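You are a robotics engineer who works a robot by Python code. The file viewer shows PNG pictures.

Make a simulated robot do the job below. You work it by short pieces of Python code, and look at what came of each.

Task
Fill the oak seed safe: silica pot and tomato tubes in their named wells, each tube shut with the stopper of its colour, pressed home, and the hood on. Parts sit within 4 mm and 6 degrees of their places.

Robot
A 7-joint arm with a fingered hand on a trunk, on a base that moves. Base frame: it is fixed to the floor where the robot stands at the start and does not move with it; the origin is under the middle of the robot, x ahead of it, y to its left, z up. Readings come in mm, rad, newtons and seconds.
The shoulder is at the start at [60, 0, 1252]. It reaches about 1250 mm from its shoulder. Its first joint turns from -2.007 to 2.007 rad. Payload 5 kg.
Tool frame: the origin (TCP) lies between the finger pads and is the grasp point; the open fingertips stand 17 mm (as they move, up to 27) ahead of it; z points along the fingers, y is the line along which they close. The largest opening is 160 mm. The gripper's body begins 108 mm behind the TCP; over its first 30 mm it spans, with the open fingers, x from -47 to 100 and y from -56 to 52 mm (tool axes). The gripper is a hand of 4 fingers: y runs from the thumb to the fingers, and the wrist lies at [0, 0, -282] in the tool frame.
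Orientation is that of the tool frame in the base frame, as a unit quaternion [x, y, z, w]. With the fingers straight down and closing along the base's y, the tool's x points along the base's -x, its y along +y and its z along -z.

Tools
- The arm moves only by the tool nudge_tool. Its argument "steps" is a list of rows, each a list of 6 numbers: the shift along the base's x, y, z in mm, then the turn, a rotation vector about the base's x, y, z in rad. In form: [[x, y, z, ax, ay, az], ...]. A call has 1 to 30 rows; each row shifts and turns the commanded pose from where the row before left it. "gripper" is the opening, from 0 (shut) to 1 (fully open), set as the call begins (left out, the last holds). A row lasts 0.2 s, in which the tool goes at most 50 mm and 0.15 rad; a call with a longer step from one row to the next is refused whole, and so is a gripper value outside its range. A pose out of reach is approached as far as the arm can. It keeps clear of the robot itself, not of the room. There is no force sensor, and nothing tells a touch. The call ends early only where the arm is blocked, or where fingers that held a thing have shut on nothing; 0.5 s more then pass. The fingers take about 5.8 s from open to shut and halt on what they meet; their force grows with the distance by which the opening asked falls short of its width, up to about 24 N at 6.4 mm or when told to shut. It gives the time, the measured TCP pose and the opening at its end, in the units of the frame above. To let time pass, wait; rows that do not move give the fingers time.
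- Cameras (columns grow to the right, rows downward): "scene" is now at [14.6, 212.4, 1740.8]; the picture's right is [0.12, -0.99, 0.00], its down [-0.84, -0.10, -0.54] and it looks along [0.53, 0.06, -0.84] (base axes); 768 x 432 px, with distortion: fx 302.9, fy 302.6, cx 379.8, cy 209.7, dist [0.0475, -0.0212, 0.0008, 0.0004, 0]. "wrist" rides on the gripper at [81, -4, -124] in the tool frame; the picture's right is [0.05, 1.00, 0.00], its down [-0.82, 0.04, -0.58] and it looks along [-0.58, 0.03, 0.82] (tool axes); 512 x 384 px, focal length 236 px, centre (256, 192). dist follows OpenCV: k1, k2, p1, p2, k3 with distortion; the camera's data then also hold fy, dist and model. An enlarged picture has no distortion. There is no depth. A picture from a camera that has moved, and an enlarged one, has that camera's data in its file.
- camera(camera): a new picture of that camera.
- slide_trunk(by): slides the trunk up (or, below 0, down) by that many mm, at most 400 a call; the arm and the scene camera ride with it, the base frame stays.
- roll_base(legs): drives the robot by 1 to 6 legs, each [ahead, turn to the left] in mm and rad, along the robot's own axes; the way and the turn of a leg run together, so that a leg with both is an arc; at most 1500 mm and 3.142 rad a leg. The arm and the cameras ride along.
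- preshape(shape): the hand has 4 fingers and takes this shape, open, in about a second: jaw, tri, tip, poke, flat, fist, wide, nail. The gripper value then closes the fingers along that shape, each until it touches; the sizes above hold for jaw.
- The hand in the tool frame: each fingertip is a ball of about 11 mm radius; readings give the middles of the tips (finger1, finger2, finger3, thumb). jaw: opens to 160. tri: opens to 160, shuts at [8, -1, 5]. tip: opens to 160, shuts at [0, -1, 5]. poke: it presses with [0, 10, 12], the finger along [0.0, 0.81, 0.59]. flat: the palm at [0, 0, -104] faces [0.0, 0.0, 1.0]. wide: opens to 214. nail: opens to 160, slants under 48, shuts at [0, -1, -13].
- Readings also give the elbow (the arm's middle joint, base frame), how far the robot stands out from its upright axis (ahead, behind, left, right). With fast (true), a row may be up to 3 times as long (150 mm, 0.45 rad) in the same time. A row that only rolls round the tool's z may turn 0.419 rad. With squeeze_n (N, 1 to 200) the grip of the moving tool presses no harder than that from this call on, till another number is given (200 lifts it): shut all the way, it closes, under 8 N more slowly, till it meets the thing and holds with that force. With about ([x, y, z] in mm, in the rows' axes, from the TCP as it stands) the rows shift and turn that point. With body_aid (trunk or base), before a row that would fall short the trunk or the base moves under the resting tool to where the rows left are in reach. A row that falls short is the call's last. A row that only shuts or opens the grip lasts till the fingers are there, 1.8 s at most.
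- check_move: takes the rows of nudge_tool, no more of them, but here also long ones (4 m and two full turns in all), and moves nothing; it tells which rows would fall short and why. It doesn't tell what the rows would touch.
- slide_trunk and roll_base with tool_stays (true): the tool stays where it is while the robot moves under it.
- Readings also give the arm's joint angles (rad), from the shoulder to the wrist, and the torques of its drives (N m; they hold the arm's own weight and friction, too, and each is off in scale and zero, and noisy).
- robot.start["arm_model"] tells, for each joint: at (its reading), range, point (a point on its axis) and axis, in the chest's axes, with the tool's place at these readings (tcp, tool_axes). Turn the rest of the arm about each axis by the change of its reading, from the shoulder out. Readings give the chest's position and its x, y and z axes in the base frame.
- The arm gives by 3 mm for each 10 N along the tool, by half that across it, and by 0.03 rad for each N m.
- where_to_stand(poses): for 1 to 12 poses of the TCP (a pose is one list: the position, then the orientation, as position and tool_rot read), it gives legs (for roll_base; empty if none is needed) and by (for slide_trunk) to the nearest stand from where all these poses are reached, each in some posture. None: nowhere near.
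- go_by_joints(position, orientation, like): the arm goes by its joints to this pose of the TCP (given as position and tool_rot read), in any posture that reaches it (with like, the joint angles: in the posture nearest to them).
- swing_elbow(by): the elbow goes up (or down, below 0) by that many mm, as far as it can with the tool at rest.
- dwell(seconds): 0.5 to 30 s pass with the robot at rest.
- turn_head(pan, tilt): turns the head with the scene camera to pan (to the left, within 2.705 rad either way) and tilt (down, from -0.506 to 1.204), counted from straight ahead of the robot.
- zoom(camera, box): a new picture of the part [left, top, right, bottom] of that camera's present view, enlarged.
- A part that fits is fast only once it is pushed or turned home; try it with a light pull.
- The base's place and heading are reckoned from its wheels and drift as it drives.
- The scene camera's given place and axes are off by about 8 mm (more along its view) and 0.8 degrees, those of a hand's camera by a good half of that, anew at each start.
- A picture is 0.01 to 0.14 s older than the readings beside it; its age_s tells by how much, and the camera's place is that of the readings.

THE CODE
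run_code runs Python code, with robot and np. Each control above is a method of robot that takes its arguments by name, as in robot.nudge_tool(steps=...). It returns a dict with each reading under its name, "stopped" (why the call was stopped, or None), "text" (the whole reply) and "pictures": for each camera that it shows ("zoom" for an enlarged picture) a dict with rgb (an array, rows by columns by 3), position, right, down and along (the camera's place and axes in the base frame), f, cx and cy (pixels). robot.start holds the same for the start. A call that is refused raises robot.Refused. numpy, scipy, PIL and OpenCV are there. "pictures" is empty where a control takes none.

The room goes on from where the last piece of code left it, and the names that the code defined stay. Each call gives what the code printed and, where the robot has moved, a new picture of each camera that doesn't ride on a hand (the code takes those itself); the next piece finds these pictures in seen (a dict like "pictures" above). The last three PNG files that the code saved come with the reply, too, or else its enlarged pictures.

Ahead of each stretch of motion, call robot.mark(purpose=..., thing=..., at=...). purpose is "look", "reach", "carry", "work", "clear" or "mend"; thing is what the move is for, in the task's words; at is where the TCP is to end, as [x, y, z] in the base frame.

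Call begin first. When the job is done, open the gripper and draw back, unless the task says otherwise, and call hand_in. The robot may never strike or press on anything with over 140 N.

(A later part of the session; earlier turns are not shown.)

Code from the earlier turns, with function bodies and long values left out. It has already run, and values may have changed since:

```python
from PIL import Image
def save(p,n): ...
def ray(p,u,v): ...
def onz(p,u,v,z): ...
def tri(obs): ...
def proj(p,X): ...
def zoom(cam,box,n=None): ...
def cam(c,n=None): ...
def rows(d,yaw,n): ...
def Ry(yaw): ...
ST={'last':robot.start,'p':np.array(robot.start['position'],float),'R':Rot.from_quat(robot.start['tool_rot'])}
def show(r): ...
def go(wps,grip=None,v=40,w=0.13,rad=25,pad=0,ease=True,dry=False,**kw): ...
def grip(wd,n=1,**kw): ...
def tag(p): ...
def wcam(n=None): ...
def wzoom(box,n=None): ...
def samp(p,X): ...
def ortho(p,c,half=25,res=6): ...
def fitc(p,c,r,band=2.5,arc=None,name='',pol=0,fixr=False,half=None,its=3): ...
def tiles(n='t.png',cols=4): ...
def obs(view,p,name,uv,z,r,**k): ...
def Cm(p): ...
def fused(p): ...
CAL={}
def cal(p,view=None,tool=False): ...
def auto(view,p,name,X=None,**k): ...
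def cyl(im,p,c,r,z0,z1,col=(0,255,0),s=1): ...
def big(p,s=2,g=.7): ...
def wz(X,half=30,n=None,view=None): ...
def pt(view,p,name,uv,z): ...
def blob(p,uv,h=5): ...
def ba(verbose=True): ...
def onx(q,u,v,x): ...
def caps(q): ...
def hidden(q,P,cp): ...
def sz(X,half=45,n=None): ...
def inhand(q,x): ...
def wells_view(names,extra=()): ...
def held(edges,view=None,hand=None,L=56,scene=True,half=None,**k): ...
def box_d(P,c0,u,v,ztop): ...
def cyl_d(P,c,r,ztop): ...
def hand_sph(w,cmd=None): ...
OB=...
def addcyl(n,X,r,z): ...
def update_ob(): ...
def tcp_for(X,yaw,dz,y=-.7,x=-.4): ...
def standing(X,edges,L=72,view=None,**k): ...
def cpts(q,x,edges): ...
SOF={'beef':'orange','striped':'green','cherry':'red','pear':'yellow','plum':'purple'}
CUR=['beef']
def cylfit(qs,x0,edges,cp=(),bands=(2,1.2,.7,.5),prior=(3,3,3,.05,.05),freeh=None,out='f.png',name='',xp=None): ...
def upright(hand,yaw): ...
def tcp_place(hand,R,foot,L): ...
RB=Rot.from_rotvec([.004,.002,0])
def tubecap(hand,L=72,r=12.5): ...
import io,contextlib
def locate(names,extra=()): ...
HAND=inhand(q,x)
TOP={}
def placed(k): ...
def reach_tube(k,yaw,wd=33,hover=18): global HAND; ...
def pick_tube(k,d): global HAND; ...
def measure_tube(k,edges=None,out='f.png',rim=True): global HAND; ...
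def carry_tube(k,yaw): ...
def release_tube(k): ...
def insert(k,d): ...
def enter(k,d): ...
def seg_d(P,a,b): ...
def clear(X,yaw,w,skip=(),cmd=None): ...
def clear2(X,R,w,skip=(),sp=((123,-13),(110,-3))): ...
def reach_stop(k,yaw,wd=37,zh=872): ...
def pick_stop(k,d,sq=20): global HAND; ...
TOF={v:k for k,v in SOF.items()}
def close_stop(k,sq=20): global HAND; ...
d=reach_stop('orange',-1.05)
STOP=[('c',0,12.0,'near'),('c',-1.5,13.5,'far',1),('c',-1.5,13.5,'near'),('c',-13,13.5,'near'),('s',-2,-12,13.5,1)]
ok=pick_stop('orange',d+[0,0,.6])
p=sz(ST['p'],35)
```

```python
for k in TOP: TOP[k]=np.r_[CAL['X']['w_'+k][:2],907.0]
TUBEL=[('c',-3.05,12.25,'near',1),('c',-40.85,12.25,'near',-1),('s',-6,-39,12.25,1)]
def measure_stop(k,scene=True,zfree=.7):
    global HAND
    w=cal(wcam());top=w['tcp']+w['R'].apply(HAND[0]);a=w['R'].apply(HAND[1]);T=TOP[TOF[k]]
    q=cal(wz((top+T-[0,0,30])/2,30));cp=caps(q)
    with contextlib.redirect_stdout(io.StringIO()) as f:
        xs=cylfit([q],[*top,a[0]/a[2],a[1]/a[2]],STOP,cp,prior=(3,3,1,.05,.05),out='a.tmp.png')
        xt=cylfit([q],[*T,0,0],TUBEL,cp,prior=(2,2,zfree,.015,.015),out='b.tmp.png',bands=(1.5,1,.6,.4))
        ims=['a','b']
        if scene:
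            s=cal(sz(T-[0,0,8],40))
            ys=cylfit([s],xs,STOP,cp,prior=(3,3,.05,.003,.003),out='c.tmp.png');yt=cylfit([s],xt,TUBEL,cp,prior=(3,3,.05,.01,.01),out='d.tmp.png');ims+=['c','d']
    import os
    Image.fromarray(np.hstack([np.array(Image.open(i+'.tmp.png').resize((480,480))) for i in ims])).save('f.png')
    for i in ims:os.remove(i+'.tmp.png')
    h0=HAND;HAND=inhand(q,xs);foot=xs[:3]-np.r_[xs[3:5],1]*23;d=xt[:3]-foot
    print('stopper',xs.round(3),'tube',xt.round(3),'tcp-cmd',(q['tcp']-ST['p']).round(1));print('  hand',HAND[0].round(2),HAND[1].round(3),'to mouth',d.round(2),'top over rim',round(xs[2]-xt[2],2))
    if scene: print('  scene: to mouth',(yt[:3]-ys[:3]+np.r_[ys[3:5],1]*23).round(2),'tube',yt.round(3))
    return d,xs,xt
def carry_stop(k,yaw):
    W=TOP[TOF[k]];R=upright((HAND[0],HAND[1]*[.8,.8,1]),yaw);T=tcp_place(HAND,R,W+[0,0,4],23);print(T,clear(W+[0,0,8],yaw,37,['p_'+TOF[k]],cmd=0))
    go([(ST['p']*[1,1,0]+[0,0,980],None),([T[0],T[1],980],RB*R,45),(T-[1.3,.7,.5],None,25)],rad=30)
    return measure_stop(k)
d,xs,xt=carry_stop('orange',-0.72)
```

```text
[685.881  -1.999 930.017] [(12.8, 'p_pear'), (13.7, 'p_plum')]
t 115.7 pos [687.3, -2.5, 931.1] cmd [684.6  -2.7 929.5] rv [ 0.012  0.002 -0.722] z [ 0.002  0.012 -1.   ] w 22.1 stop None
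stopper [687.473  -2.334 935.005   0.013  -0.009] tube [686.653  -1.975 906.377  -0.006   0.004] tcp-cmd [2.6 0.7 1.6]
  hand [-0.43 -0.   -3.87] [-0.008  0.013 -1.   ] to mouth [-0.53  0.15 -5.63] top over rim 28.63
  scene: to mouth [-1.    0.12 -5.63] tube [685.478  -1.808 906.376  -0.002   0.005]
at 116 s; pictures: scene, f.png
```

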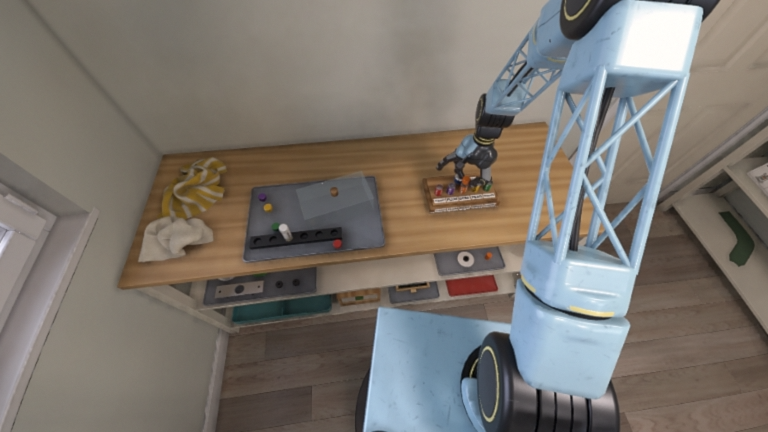

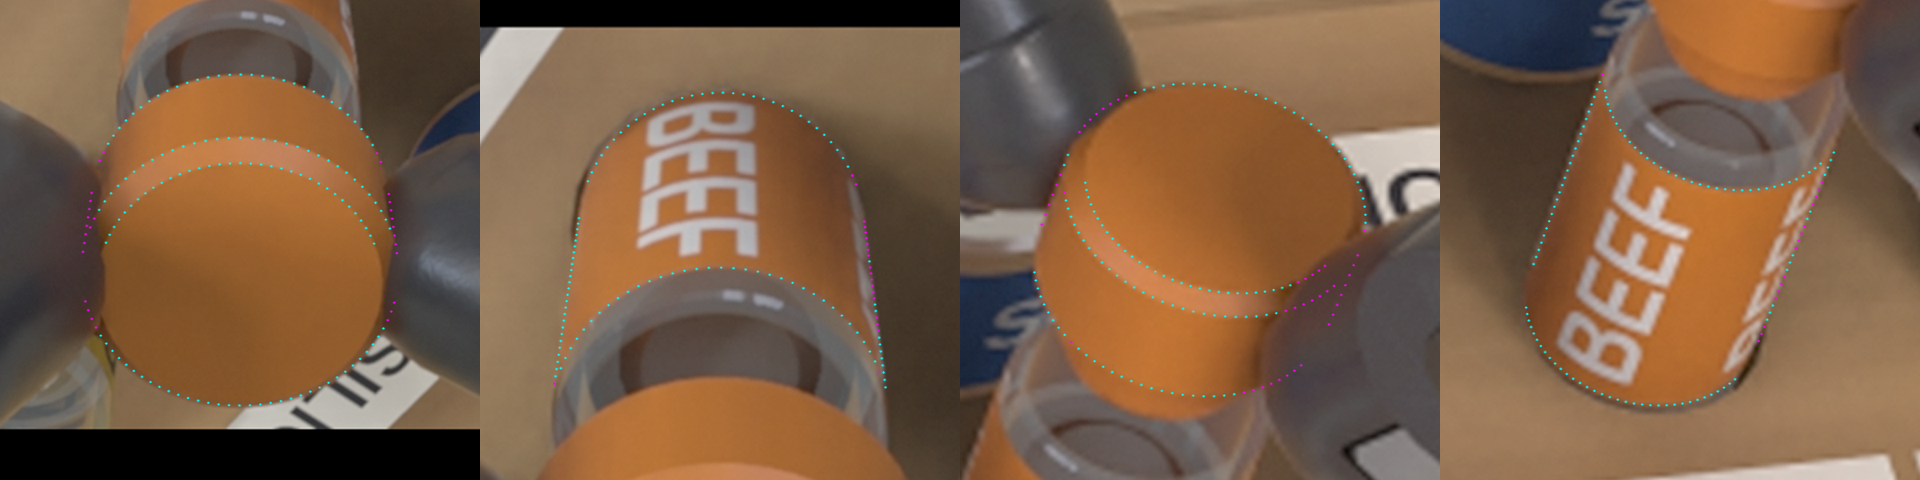

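```python
p0=ST['p']+[-.75,.15,0]
r=go([(p0-[0,0,3],None,4),(p0-[0,0,15],None,4)],rad=0);print(r['joint torques'],r['fingertips'])
d,xs,xt=measure_stop('orange')
CUR[0]='orange';X=CAL['X']['pepper']
p=sz(X[:3]-[0,0,12],30);Image.fromarray(big(p,1)).save('z1.png')
p=sz(xs[:3]-[0,0,12],30);Image.fromarray(big(p,1)).save('z2.png')
```

```text
t 117.0 pos [684.2, -2.1, 916.6] cmd [683.8  -2.5 914.5] rv [ 0.012  0.002 -0.722] z [ 0.002  0.012 -1.   ] w 22.1 stop None
[1.58, -39.44, 2.1, -3.88, -0.03, -0.05, 0.01] [[29.3, 95.6, 3.2], [0.8, 20.1, 5.4], [-29.9, 95.0, 3.7], [0.0, -22.7, 2.8]]
stopper [684.191  -1.573 920.892   0.001   0.005] tube [684.556  -1.738 906.171  -0.023   0.028] tcp-cmd [0.1 1.3 2.4]
  hand [-0.37 -0.01 -3.98] [ 0.009  0.014 -1.   ] to mouth [ 0.39 -0.05  8.28] top over rim 14.72
  scene: to mouth [ 0.19 -0.25  8.28] tube [684.298  -1.106 906.171  -0.026   0.026]
at 117 s; pictures: scene, f.png, z1.png, z2.png
```

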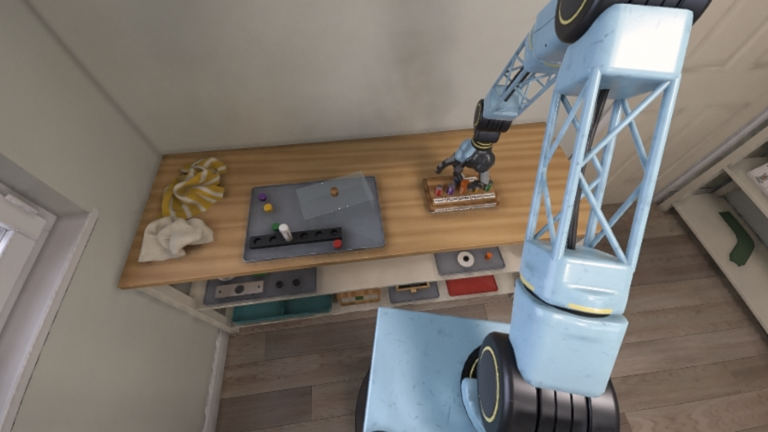

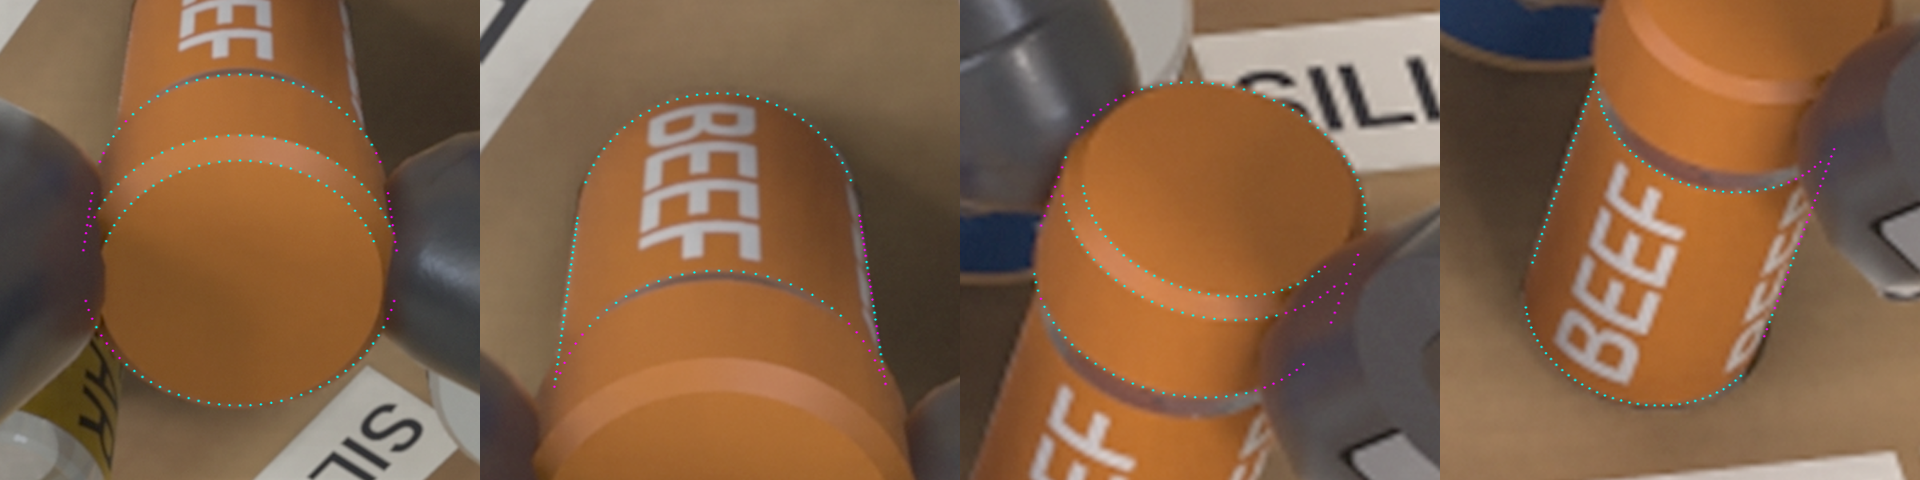

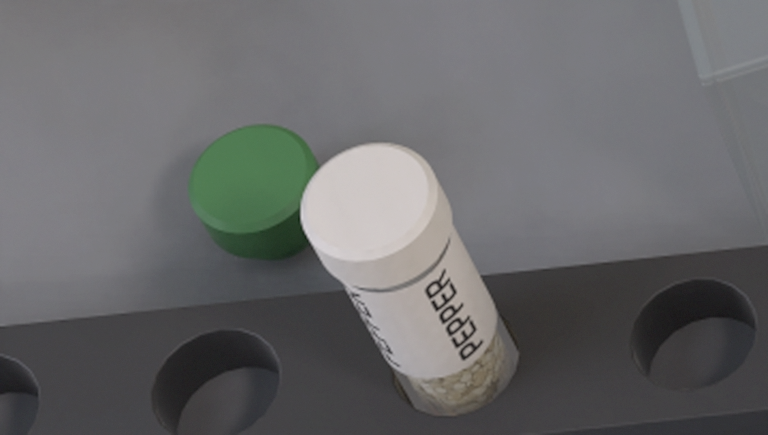

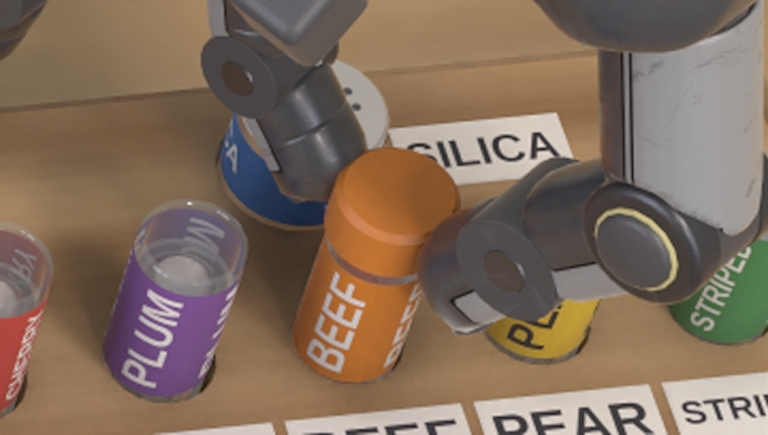

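```python
s=cal(sz(X[:3]-[0,0,22],36))
ys=cylfit([s],[*X[:2],X[2]+1.4,0,0],[e[:4] for e in STOP],prior=(1,1,.02,.003,.003),out=None,bands=(.8,.5))
yt=cylfit([s],[ys[0],ys[1],ys[2]-13,0,0],[e[:4] for e in TUBEL],prior=(.01,.01,2,.003,.003),out='z1.png',bands=(.6,.4));print('pepper top over rim',ys[2]-yt[2])
robot.mark(purpose='work',thing='orange stopper',at=[686,-2,915])
r=go([(ST['p']+[1.3,-.4,-1.5],None,2),(ST['p']+[1.3,-.4,-8],None,3)],rad=0,pad=1);print(r['joint torques'],r['fingertips'])
TUBEL=[('c',-40.85,12.25,'near',-1),('s',-9,-39,12.25,1),('c',-3.05,12.25,'near',1)]
d,xs,xt=measure_stop('orange',zfree=.3)
p=sz(xs[:3]-[0,0,12],30);Image.fromarray(big(p,1)).save('z2.png')
```

```text
top [438.17 566.94 916.2 ] tilt [ 0. -0.] dh [] [(161, 0.04)]
 top [438.17 566.94 902.18] tilt [-0.     0.001] dh [] [(121, 0.03)]
pepper top over rim 14.016664579291955
t 118.1 pos [685.5, -3.6, 913.4] cmd [685.1  -2.9 906.5] rv [ 0.01   0.    -0.721] z [ 0.004  0.009 -1.   ] w 23.3 stop None
[1.89, -30.3, 1.53, -3.22, 0.05, -0.15, 0.01] [[29.3, 95.6, 3.2], [0.8, 20.1, 5.4], [-29.9, 95.0, 3.7], [0.0, -22.7, 2.8]]
stopper [686.197  -3.114 919.053   0.013   0.001] tube [685.605  -2.482 906.872  -0.001   0.014] tcp-cmd [0.6 0.  7.6]
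  hand [-0.46  0.23 -4.97] [-0.005  0.02  -1.   ] to mouth [-0.29  0.65 10.82] top over rim 12.18
  scene: to mouth [-1.24  0.29 10.82] tube [685.55   -1.696 906.872   0.002   0.012]
at 118 s; pictures: scene, z1.png, f.png, z2.png
```

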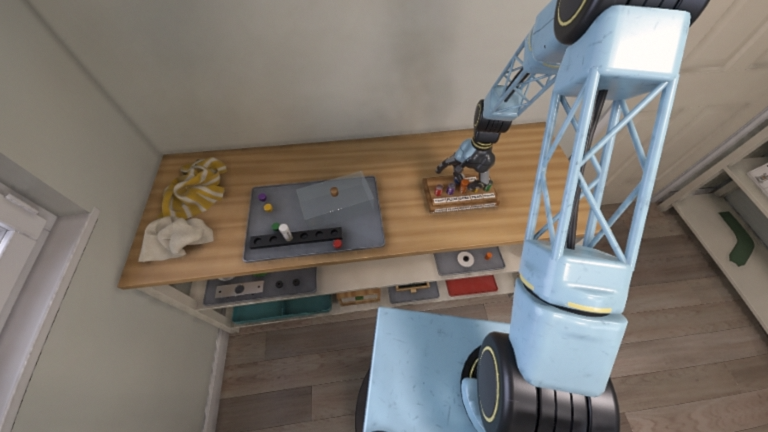

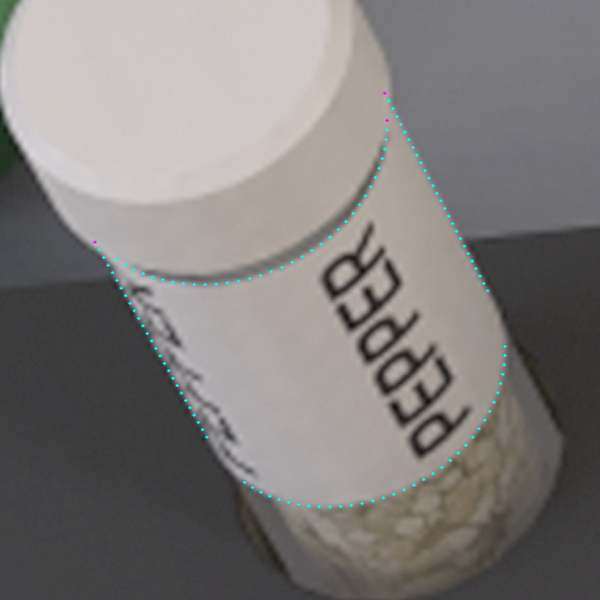

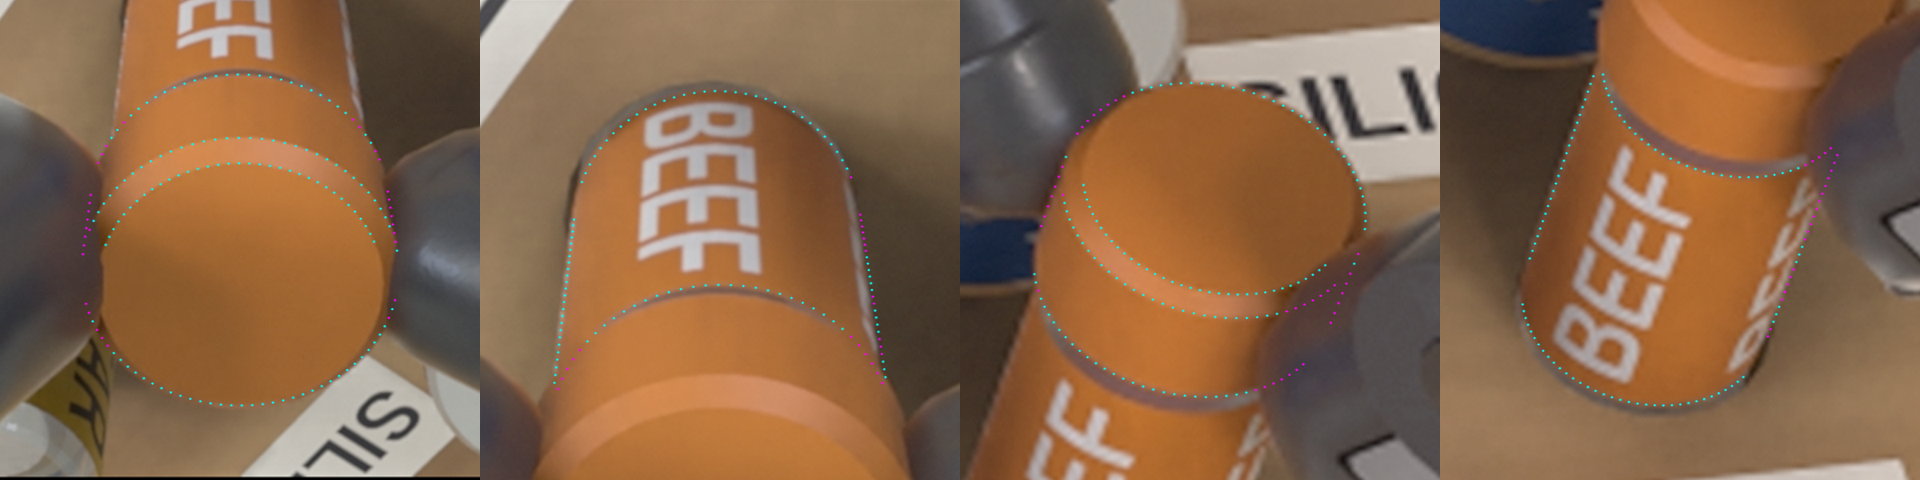

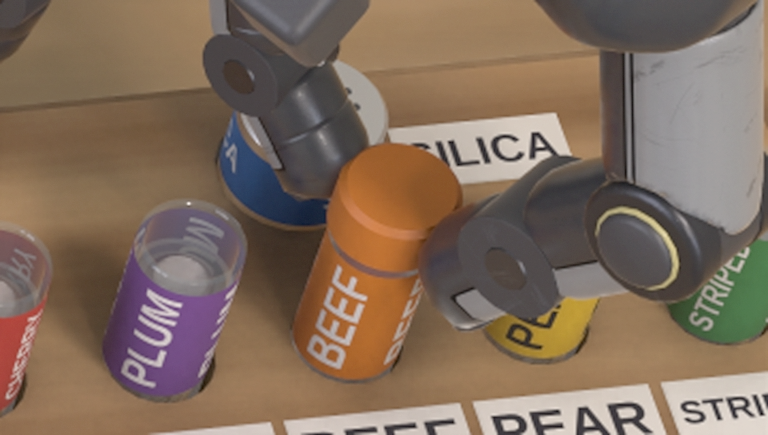

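```python
def gap(k,xs,scene=True):
    T=TOP[TOF[k]];q=cal(wz(xs[:3]-[0,0,22],28));cp=caps(q);o=[];ims=[]
    for p in [q]+([cal(sz(xs[:3]-[0,0,22],36))] if scene else []):
        with contextlib.redirect_stdout(io.StringIO()):
            ys=cylfit([p],xs,STOP,cp,prior=(3,3,.05,.01,.01),out=None)
            c0=ys[:3]-np.r_[ys[3:5],1]*14.5
            yt=cylfit([p],[*c0,*ys[3:5]],TUBEL,cp,prior=(.02,.02,5,.02,.02),out='g.png',bands=(3,2,1,.5))
        o.append(round(ys[2]-yt[2],2));ims.append(np.array(Image.open('g.png')))
    Image.fromarray(np.hstack(ims)).save('g.png');print('top over rim (home 14.0):',o,'stopper z',xs[2].round(1));return o
def stop_now():
    global HAND
    with contextlib.redirect_stdout(io.StringIO()): x,foot,q=held(STOP,L=23,scene=False,prior=(3,3,1,.05,.05),out=None)
    HAND=inhand(q,x);print('  stopper',x.round(3),'hand',HAND[0].round(2));return x
gap('orange',xs)
r=go([(ST['p']+[0,.4,12],None,4)],rad=0);print(r['joint torques'])
xs=stop_now();gap('orange',xs)
```

```text
top over rim (home 14.0): [np.float64(13.96), np.float64(13.82)] stopper z 919.1
t 119.3 pos [686.9, -1.2, 921.3] cmd [685.1  -2.5 918.5] rv [ 0.012  0.002 -0.721] z [ 0.002  0.012 -1.   ] w 23.6 stop None
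[2.49, -39.09, 2.59, -5.3, 0.06, -0.04, 0.0]
  stopper [686.601  -1.027 926.02    0.013   0.   ] hand [-0.06  0.06 -4.73]
top over rim (home 14.0): [np.float64(13.56), np.float64(13.68)] stopper z 926.0
at 119 s; pictures: scene, g.png
```

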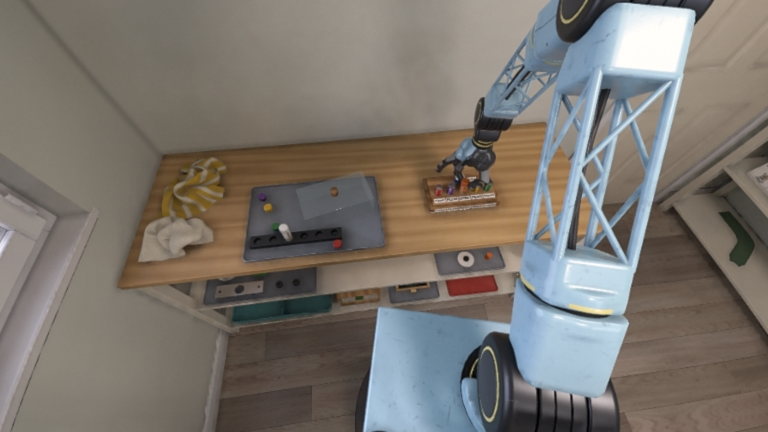

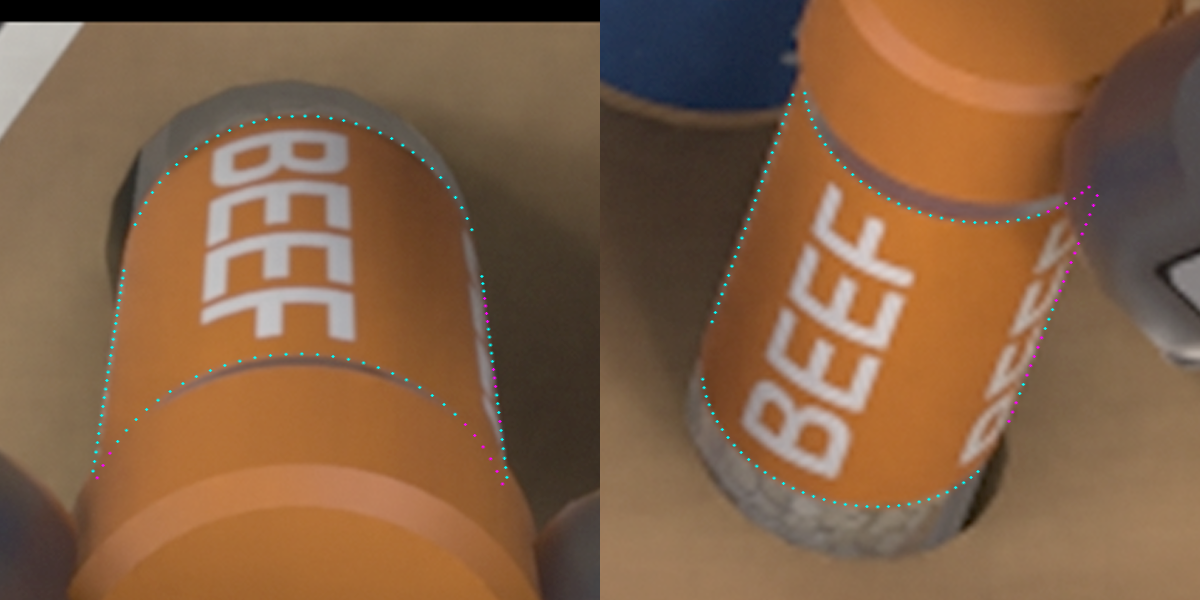

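```python
def finish_stop(k,xs):
    T=TOP[TOF[k]]
    go([(ST['p']+np.r_[np.clip((T[:2]-xs[:2])*.5,-.6,.6),919.4-xs[2]],None,4)])
    robot.mark(purpose='clear',thing=k+' stopper',at=(ST['p']*[1,1,0]+[0,0,970]).round(0).tolist())
    grip(37);x=stop_now();g=gap(k,x);addcyl('p_'+TOF[k],T,13.5,920);return x,g
x,g=finish_stop('orange',xs)
d=reach_stop('yellow',0.2)
if np.linalg.norm(d[:2])<4.5: ok=pick_stop('yellow',d+[0,0,.6]);print(ok)
```

```text
t 120.0 pos [686.5, -1.7, 915.7] cmd [684.9  -3.1 911.9] rv [ 0.012  0.002 -0.721] z [ 0.002  0.012 -1.   ] w 23.6 stop None
t 121.6 pos [687.4, -2.4, 912.7] cmd [684.9  -3.1 911.9] rv [ 0.012  0.002 -0.719] z [ 0.002  0.012 -1.   ] w 39.2 stop None
[[29.5, 123.5, -14.0], [-0.4, 29.1, 5.9], [-30.2, 122.8, -13.0], [0.1, -30.8, 4.0]]
  stopper [687.016  -0.834 919.339  -0.061   0.117] hand [ 0.64  0.24 -6.42]
top over rim (home 14.0): [np.float64(14.35), np.float64(17.38)] stopper z 919.3
t 126.3 pos [545.2, 673.7, 873.9] cmd [544.3 671.3 872. ] rv [ 0.    -0.004  0.202] z [ 0.004  0.    -1.   ] w 39.1 stop None
 top [544.74 673.01 850.9 ] tilt [ 0. -0.] dh [] [(162, 0.03)]
in hand [ 0.337 -0.087 23.033] [-0.002 -0.001 -1.   ] tcp [545.    673.168 873.93 ] foot [544.738 673.017 827.896]
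[ -0.258  -1.175 -26.034]
t 127.3 pos [547.0, 669.9, 849.5] cmd [544.1 670.3 846.9] rv [ 0.    -0.002  0.202] z [ 0.002  0.    -1.   ] w 39.1 stop None
 top [545.51 672.96 851.46] tilt [0. 0.] dh [] [(162, 0.03)]
in hand [ 0.752  2.728 -2.296] [-0.001  0.    -1.   ] tcp [546.802 670.441 849.159] foot [545.508 672.96  828.455]
t 129.8 pos [545.5, 670.7, 895.0] cmd [544.1 670.3 891.9] rv [ 0.002 -0.002  0.202] z [ 0.002  0.002 -1.   ] w 25.1 stop None
[[29.3, 94.7, 4.3], [0.7, 20.6, 5.6], [-30.4, 95.6, 3.8], [0.2, -22.6, 3.7]]
 top [544.68 671.42 897.67] tilt [-0.005  0.005] dh [] [(135, 0.02)]
in hand [ 0.495  0.551 -2.992] [ 0.002  0.008 -1.   ] tcp [545.283 670.985 894.682] foot [544.802 671.303 874.674]
True
at 130 s; pictures: scene, g.png, z1.png, f.png
```

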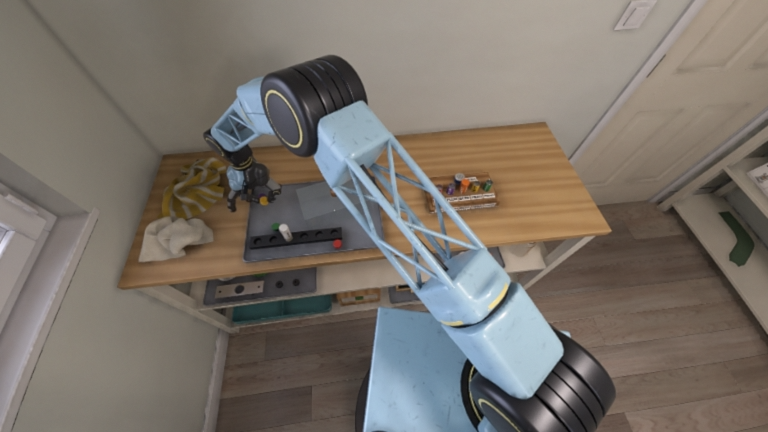

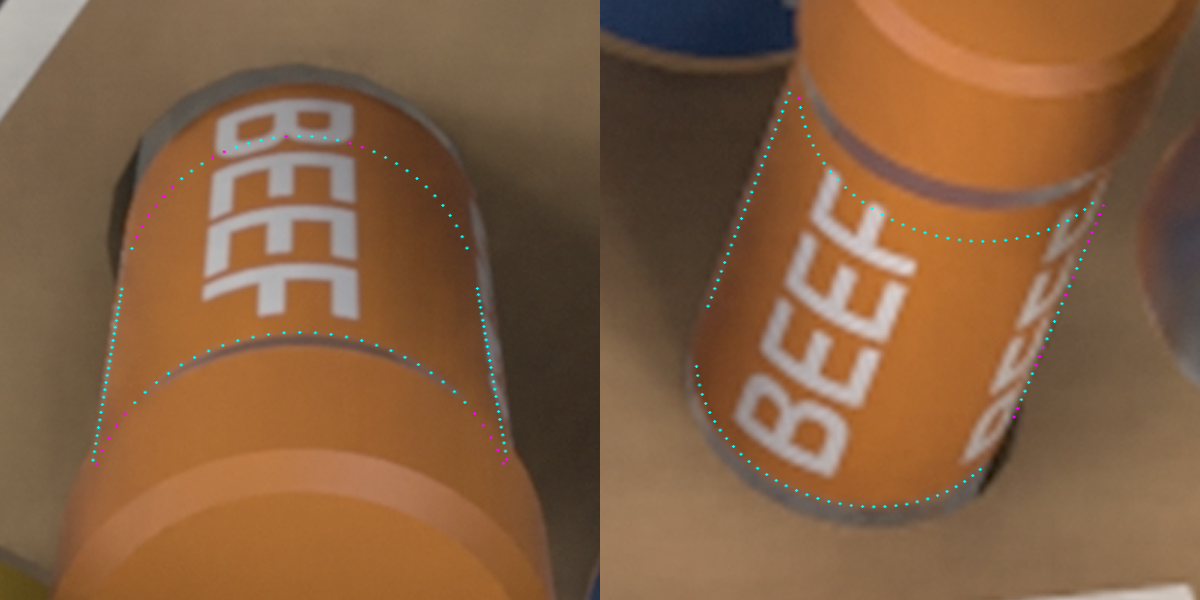

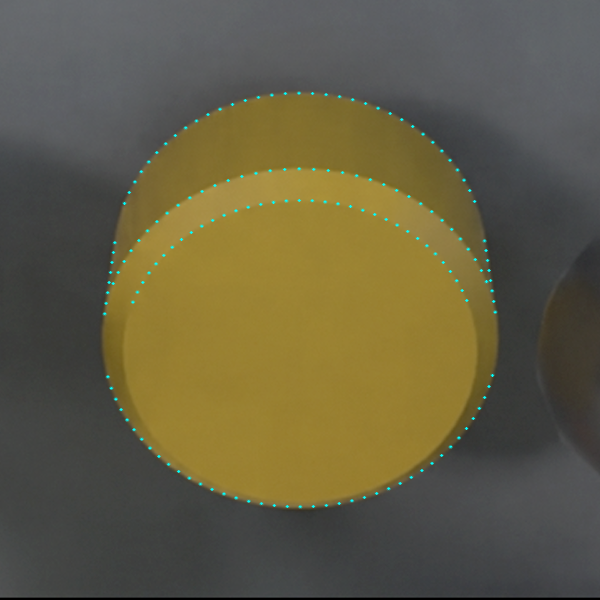

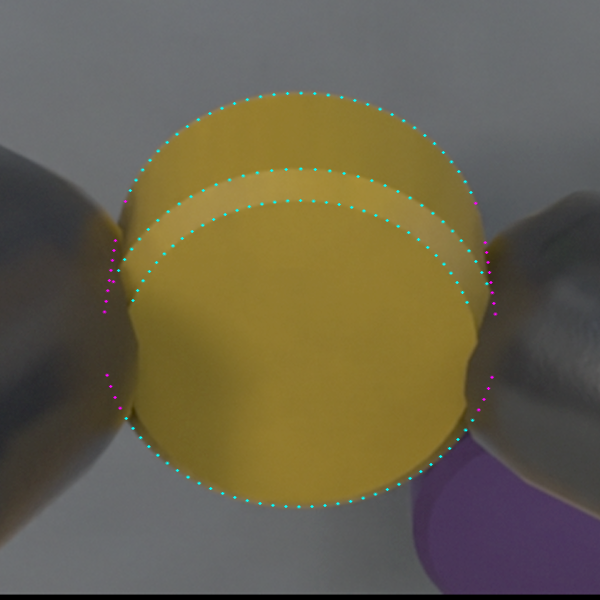

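```python
for k in TOP: TOP[k][2]=906.4
def finish_stop(k,xs):
    global HAND
    T=TOP[TOF[k]]
    go([(ST['p']+np.r_[np.clip((T[:2]-xs[:2])*.5,-.6,.6),920.8-xs[2]],None,4)])
    robot.mark(purpose='clear',thing=k+' stopper',at=(ST['p']*[1,1,0]+[0,0,970]).round(0).tolist())
    grip(36);x,_,_=standing(T+[0,0,14],STOP,L=23,scene=False,prior=(3,3,1,.01,.01),out=None);g=gap(k,x);addcyl('p_'+TOF[k],T,13.5,920.5);return x,g
def press_stop(k,d,over=7):
    T=TOP[TOF[k]];p0=ST['p']+d*[.7,.7,0]
    r=go([(p0-[0,0,2],None,4),(p0+[0,0,d[2]-6],None,5)],rad=0);t0=r['joint torques'][1]
    h0=HAND;d,xs,xt=measure_stop(k,scene=False)
    if d[2]<3 or np.abs(HAND[0]-h0[0]).max()>1.5: print('not in');return None
    robot.mark(purpose='work',thing=k+' stopper',at=(T+[0,0,10]).round(0).tolist())
    e=np.r_[np.clip((T[:2]-xs[:2])*.6,-1.5,1.5),0];rest=9-d[2]
    r=go([(ST['p']+e-[0,0,rest],None,3),(ST['p']+e-[0,0,rest+over],None,3)],rad=0,pad=1);print('  force about',round((r['joint torques'][1]-t0)/.63),'N')
    xs=stop_now();g=gap(k,xs)
    if min(g)>14.8: print('not home');return None
    r=go([(ST['p']+[0,0,over+4.5],None,5)],rad=0);xs=stop_now();g=gap(k,xs)
    return xs,g
d,xs,xt=carry_stop('yellow',-0.72)
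if np.linalg.norm(d[:2])<1.8: res=press_stop('yellow',d)
```

```text
[696.824 -45.752 930.404] [(12.0, 'p_beef'), (12.7, 'p_striped')]
t 134.7 pos [697.4, -46.6, 931.1] cmd [695.5 -46.5 929.9] rv [ 0.006  0.    -0.721] z [ 0.002  0.006 -1.   ] w 25.1 stop None
stopper [697.357 -45.384 933.759   0.014  -0.004] tube [698.482 -45.684 906.024  -0.      0.006] tcp-cmd [1.8 0.3 1.1]
  hand [ 0.47  0.58 -2.79] [-0.01   0.013 -1.   ] to mouth [ 1.45 -0.39 -4.73] top over rim 27.73
  scene: to mouth [ 1.34 -0.35 -4.73] tube [697.591 -44.77  906.024   0.001   0.002]
t 135.7 pos [698.1, -45.1, 920.8] cmd [696.5 -46.7 919.2] rv [ 0.006  0.    -0.721] z [ 0.002  0.006 -1.   ] w 25.1 stop None
stopper [698.351 -43.939 923.863   0.012  -0.001] tube [697.783 -44.082 906.067   0.002   0.006] tcp-cmd [1.7 2.1 2. ]
  hand [ 0.4   0.59 -2.7 ] [-0.007  0.012 -1.   ] to mouth [-0.29 -0.17  5.2 ] top over rim 17.8
t 136.8 pos [697.3, -46.9, 915.5] cmd [695.6 -47.4 908.4] rv [ 0.008 -0.004 -0.721] z [ 0.007  0.006 -1.   ] w 25.0 stop None
  force about 14 N
  stopper [697.061 -45.702 919.489   0.004   0.002] hand [ 0.58  0.87 -4.07]
top over rim (home 14.0): [np.float64(13.91), np.float64(13.81)] stopper z 919.5
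t 137.8 pos [696.3, -46.3, 920.5] cmd [695.6 -47.4 919.9] rv [ 0.004  0.    -0.719] z [ 0.001  0.004 -1.   ] w 25.4 stop None
  stopper [696.043 -44.547 924.584   0.003   0.013] hand [ 0.98  0.83 -3.72]
top over rim (home 14.0): [np.float64(13.51), np.float64(13.71)] stopper z 924.6
at 138 s; pictures: scene, f.png, g.png
```

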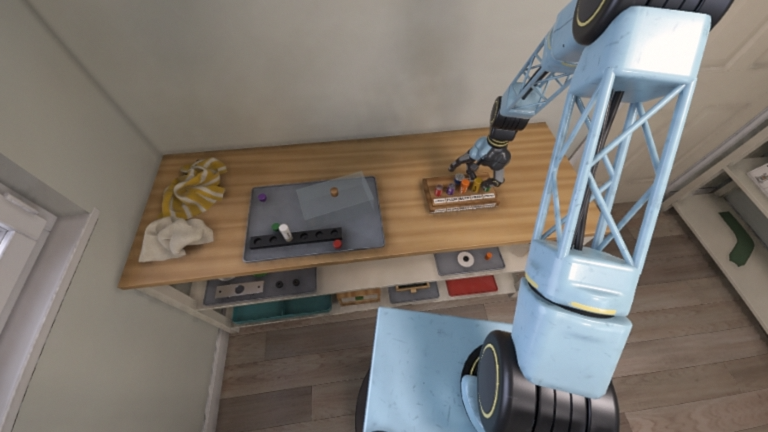

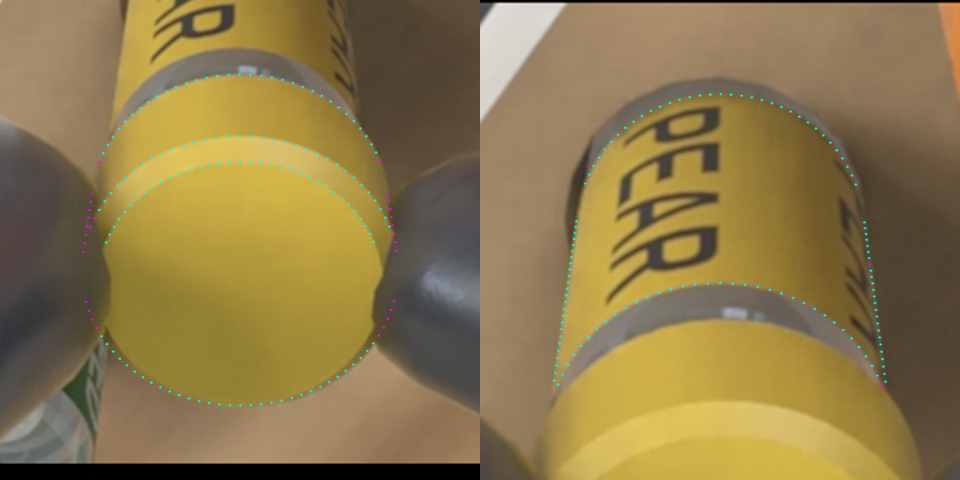

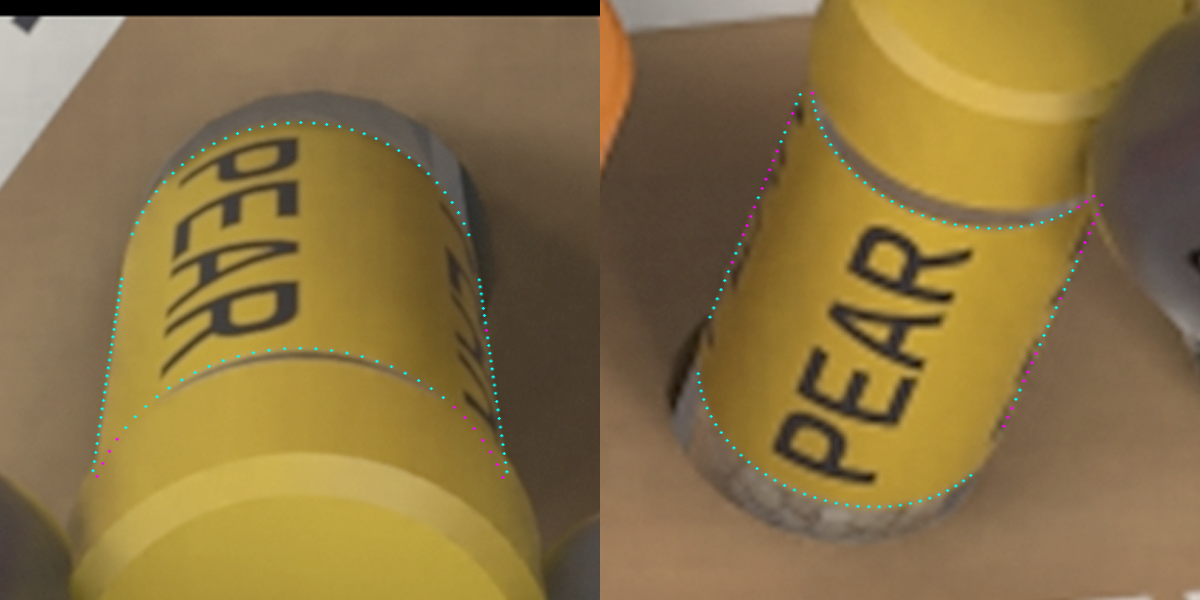

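```python
x,g=finish_stop('yellow',res[0])
print(clear([*CAL['X']['purple'][:2],847.5],-.72,37,['purple'],0))
d=reach_stop('purple',-0.72,wd=36)
if np.linalg.norm(d[:2])<4.5 and pick_stop('purple',d+[0,0,.3]):
    d,xs,xt=carry_stop('purple',-0.72)
```

```text
t 138.4 pos [697.2, -46.3, 917.5] cmd [696.  -47.6 916.1] rv [ 0.006  0.002 -0.719] z [ 0.     0.006 -1.   ] w 25.4 stop None
t 139.9 pos [697.0, -46.2, 917.7] cmd [696.  -47.6 916.1] rv [ 0.006  0.002 -0.719] z [ 0.     0.006 -1.   ] w 34.9 stop None
[[29.9, 119.4, -10.5], [-0.6, 27.7, 6.4], [-30.1, 120.5, -11.4], [0.3, -29.7, 3.8]]
 top [697.56 -46.15 919.71] tilt [ 0.006 -0.004] dh [] [(162, 0.04)]
in hand [-1.158  0.171 -1.891] [-0.003  0.006 -1.   ] tcp [696.576 -45.507 917.827] foot [697.422 -46.062 896.715]
top over rim (home 14.0): [np.float64(13.89), np.float64(13.84)] stopper z 919.7
[(13.7, 'rim'), (39.9, 'cloth')]
t 145.2 pos [587.7, 708.2, 873.2] cmd [585.2 706.9 872. ] rv [-0.002  0.    -0.724] z [-0.001 -0.002 -1.   ] w 36.1 stop None
 top [587.07 706.77 851.  ] tilt [-0.  0.] dh [] [(162, 0.03)]
in hand [-0.666 -1.596 22.907] [-0.    -0.002 -1.   ] tcp [587.647 708.46  873.899] foot [587.074 706.768 827.996]
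[ -1.387  -2.305 -25.903]
t 146.2 pos [585.2, 706.4, 847.1] cmd [583.9 704.8 846.7] rv [-0.004  0.002 -0.724] z [-0.003 -0.003 -1.   ] w 36.1 stop None
 top [586.37 707.6  850.52] tilt [ 0. -0.] dh [] [(162, 0.02)]
in hand [-0.088  1.301 -2.509] [ 0.001 -0.003 -1.   ] tcp [585.436 706.68  848.018] foot [586.362 707.606 827.523]
t 148.9 pos [584.4, 704.4, 893.1] cmd [583.9 704.8 891.7] rv [-0.002  0.    -0.724] z [-0.001 -0.002 -1.   ] w 23.6 stop None
[[30.1, 93.5, 4.5], [0.1, 22.4, 5.3], [-30.2, 93.9, 5.0], [1.1, -22.1, 2.8]]
 top [585.63 706.54 896.12] tilt [0.019 0.023] dh [] [(136, 0.03)]
in hand [-0.197  1.607 -2.98 ] [ 0.001  0.029 -1.   ] tcp [584.419 705.458 893.143] foot [585.186 706.005 873.132]
[674.355  39.252 930.384] [(10.9, 'p_beef'), (13.5, 'p_cherry')]
t 153.6 pos [675.8, 37.9, 932.3] cmd [673.1  38.6 929.9] rv [ 0.022 -0.01  -0.718] z [ 0.017  0.017 -1.   ] w 23.6 stop None
stopper [676.398  39.656 935.785   0.011   0.003] tube [676.335  40.26  907.025  -0.004   0.003] tcp-cmd [ 2.2 -0.   2.8]
  hand [-0.11  1.64 -3.09] [-0.007  0.032 -0.999] to mouth [ 0.18  0.67 -5.76] top over rim 28.76
  scene: to mouth [-0.21  0.63 -5.76] tube [675.604  41.26  907.025  -0.      0.001]
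at 154 s; pictures: scene, g.png, z1.png, f.png
```

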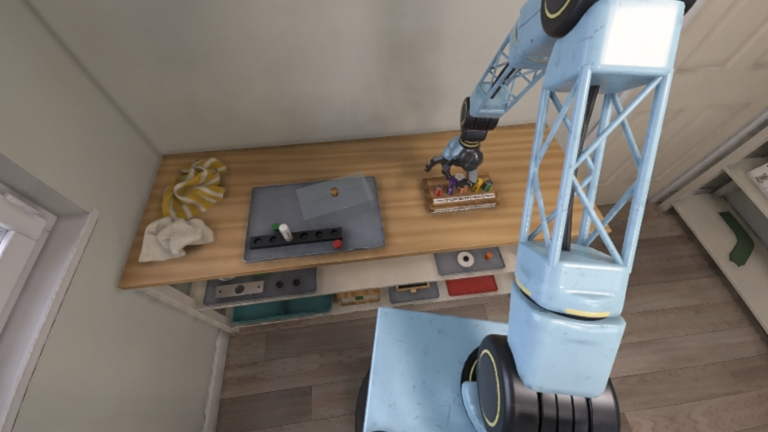

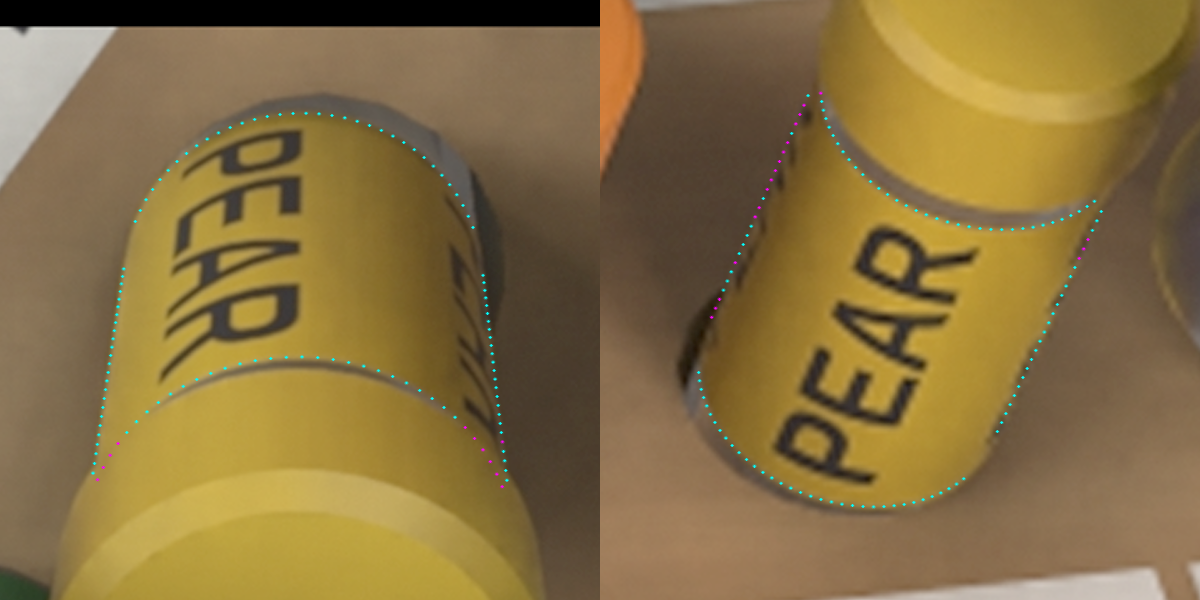

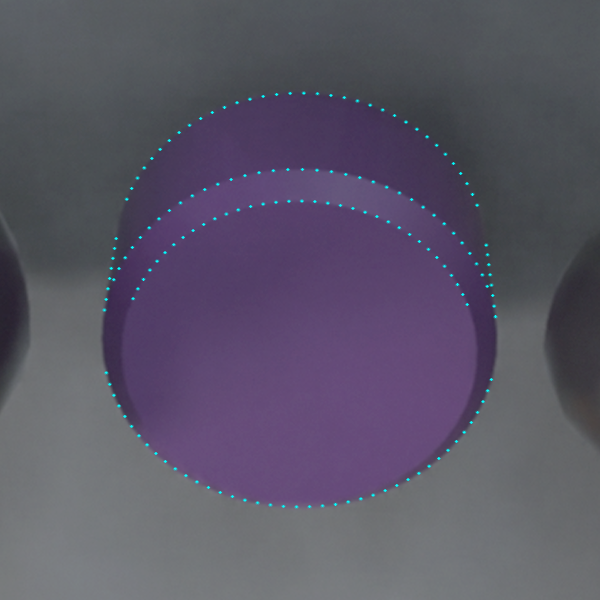

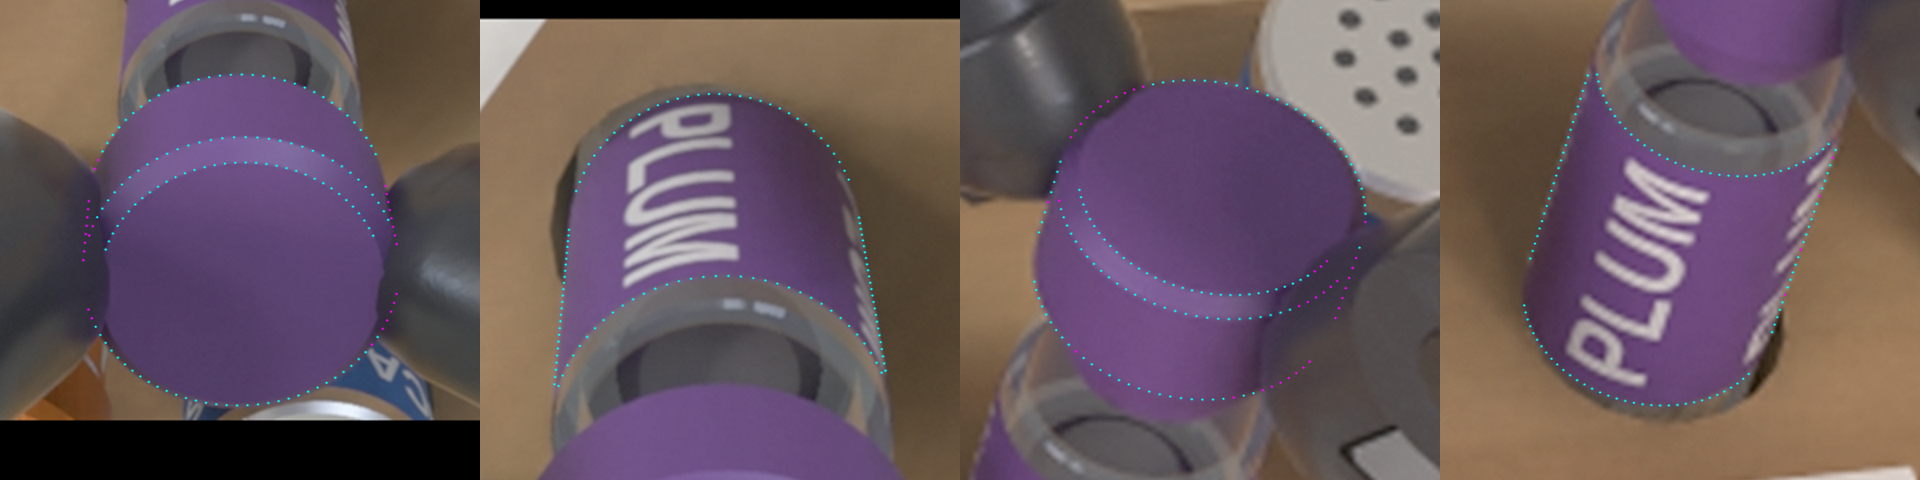

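```python
res=press_stop('purple',d)
```

```text
t 154.6 pos [674.9, 39.4, 920.3] cmd [673.2  39.  918.1] rv [ 0.022 -0.01  -0.718] z [ 0.017  0.017 -1.   ] w 22.8 stop None
stopper [675.568  40.509 922.927   0.007  -0.   ] tube [675.623  40.916 906.96   -0.014  -0.002] tcp-cmd [1.3 0.6 2. ]
  hand [-0.22  1.43 -2.76] [-0.006  0.028 -1.   ] to mouth [0.22 0.4  7.03] top over rim 15.97
t 155.5 pos [676.2, 38.6, 915.2] cmd [673.2  38.9 909.2] rv [ 0.02  -0.012 -0.719] z [ 0.018  0.014 -1.   ] w 23.0 stop None
  force about 10 N
  stopper [675.895  40.559 920.192   0.017  -0.014] hand [ 0.41  1.35 -4.75]
top over rim (home 14.0): [np.float64(12.93), np.float64(13.49)] stopper z 920.2
t 156.5 pos [674.7, 39.8, 921.8] cmd [673.2  38.9 920.7] rv [ 0.02  -0.01  -0.718] z [ 0.016  0.015 -1.   ] w 22.9 stop None
  stopper [675.001  41.221 926.336   0.027  -0.012] hand [ 0.73  1.08 -4.37]
top over rim (home 14.0): [np.float64(12.38), np.float64(13.3)] stopper z 926.3
at 157 s; pictures: scene, f.png, g.png
```

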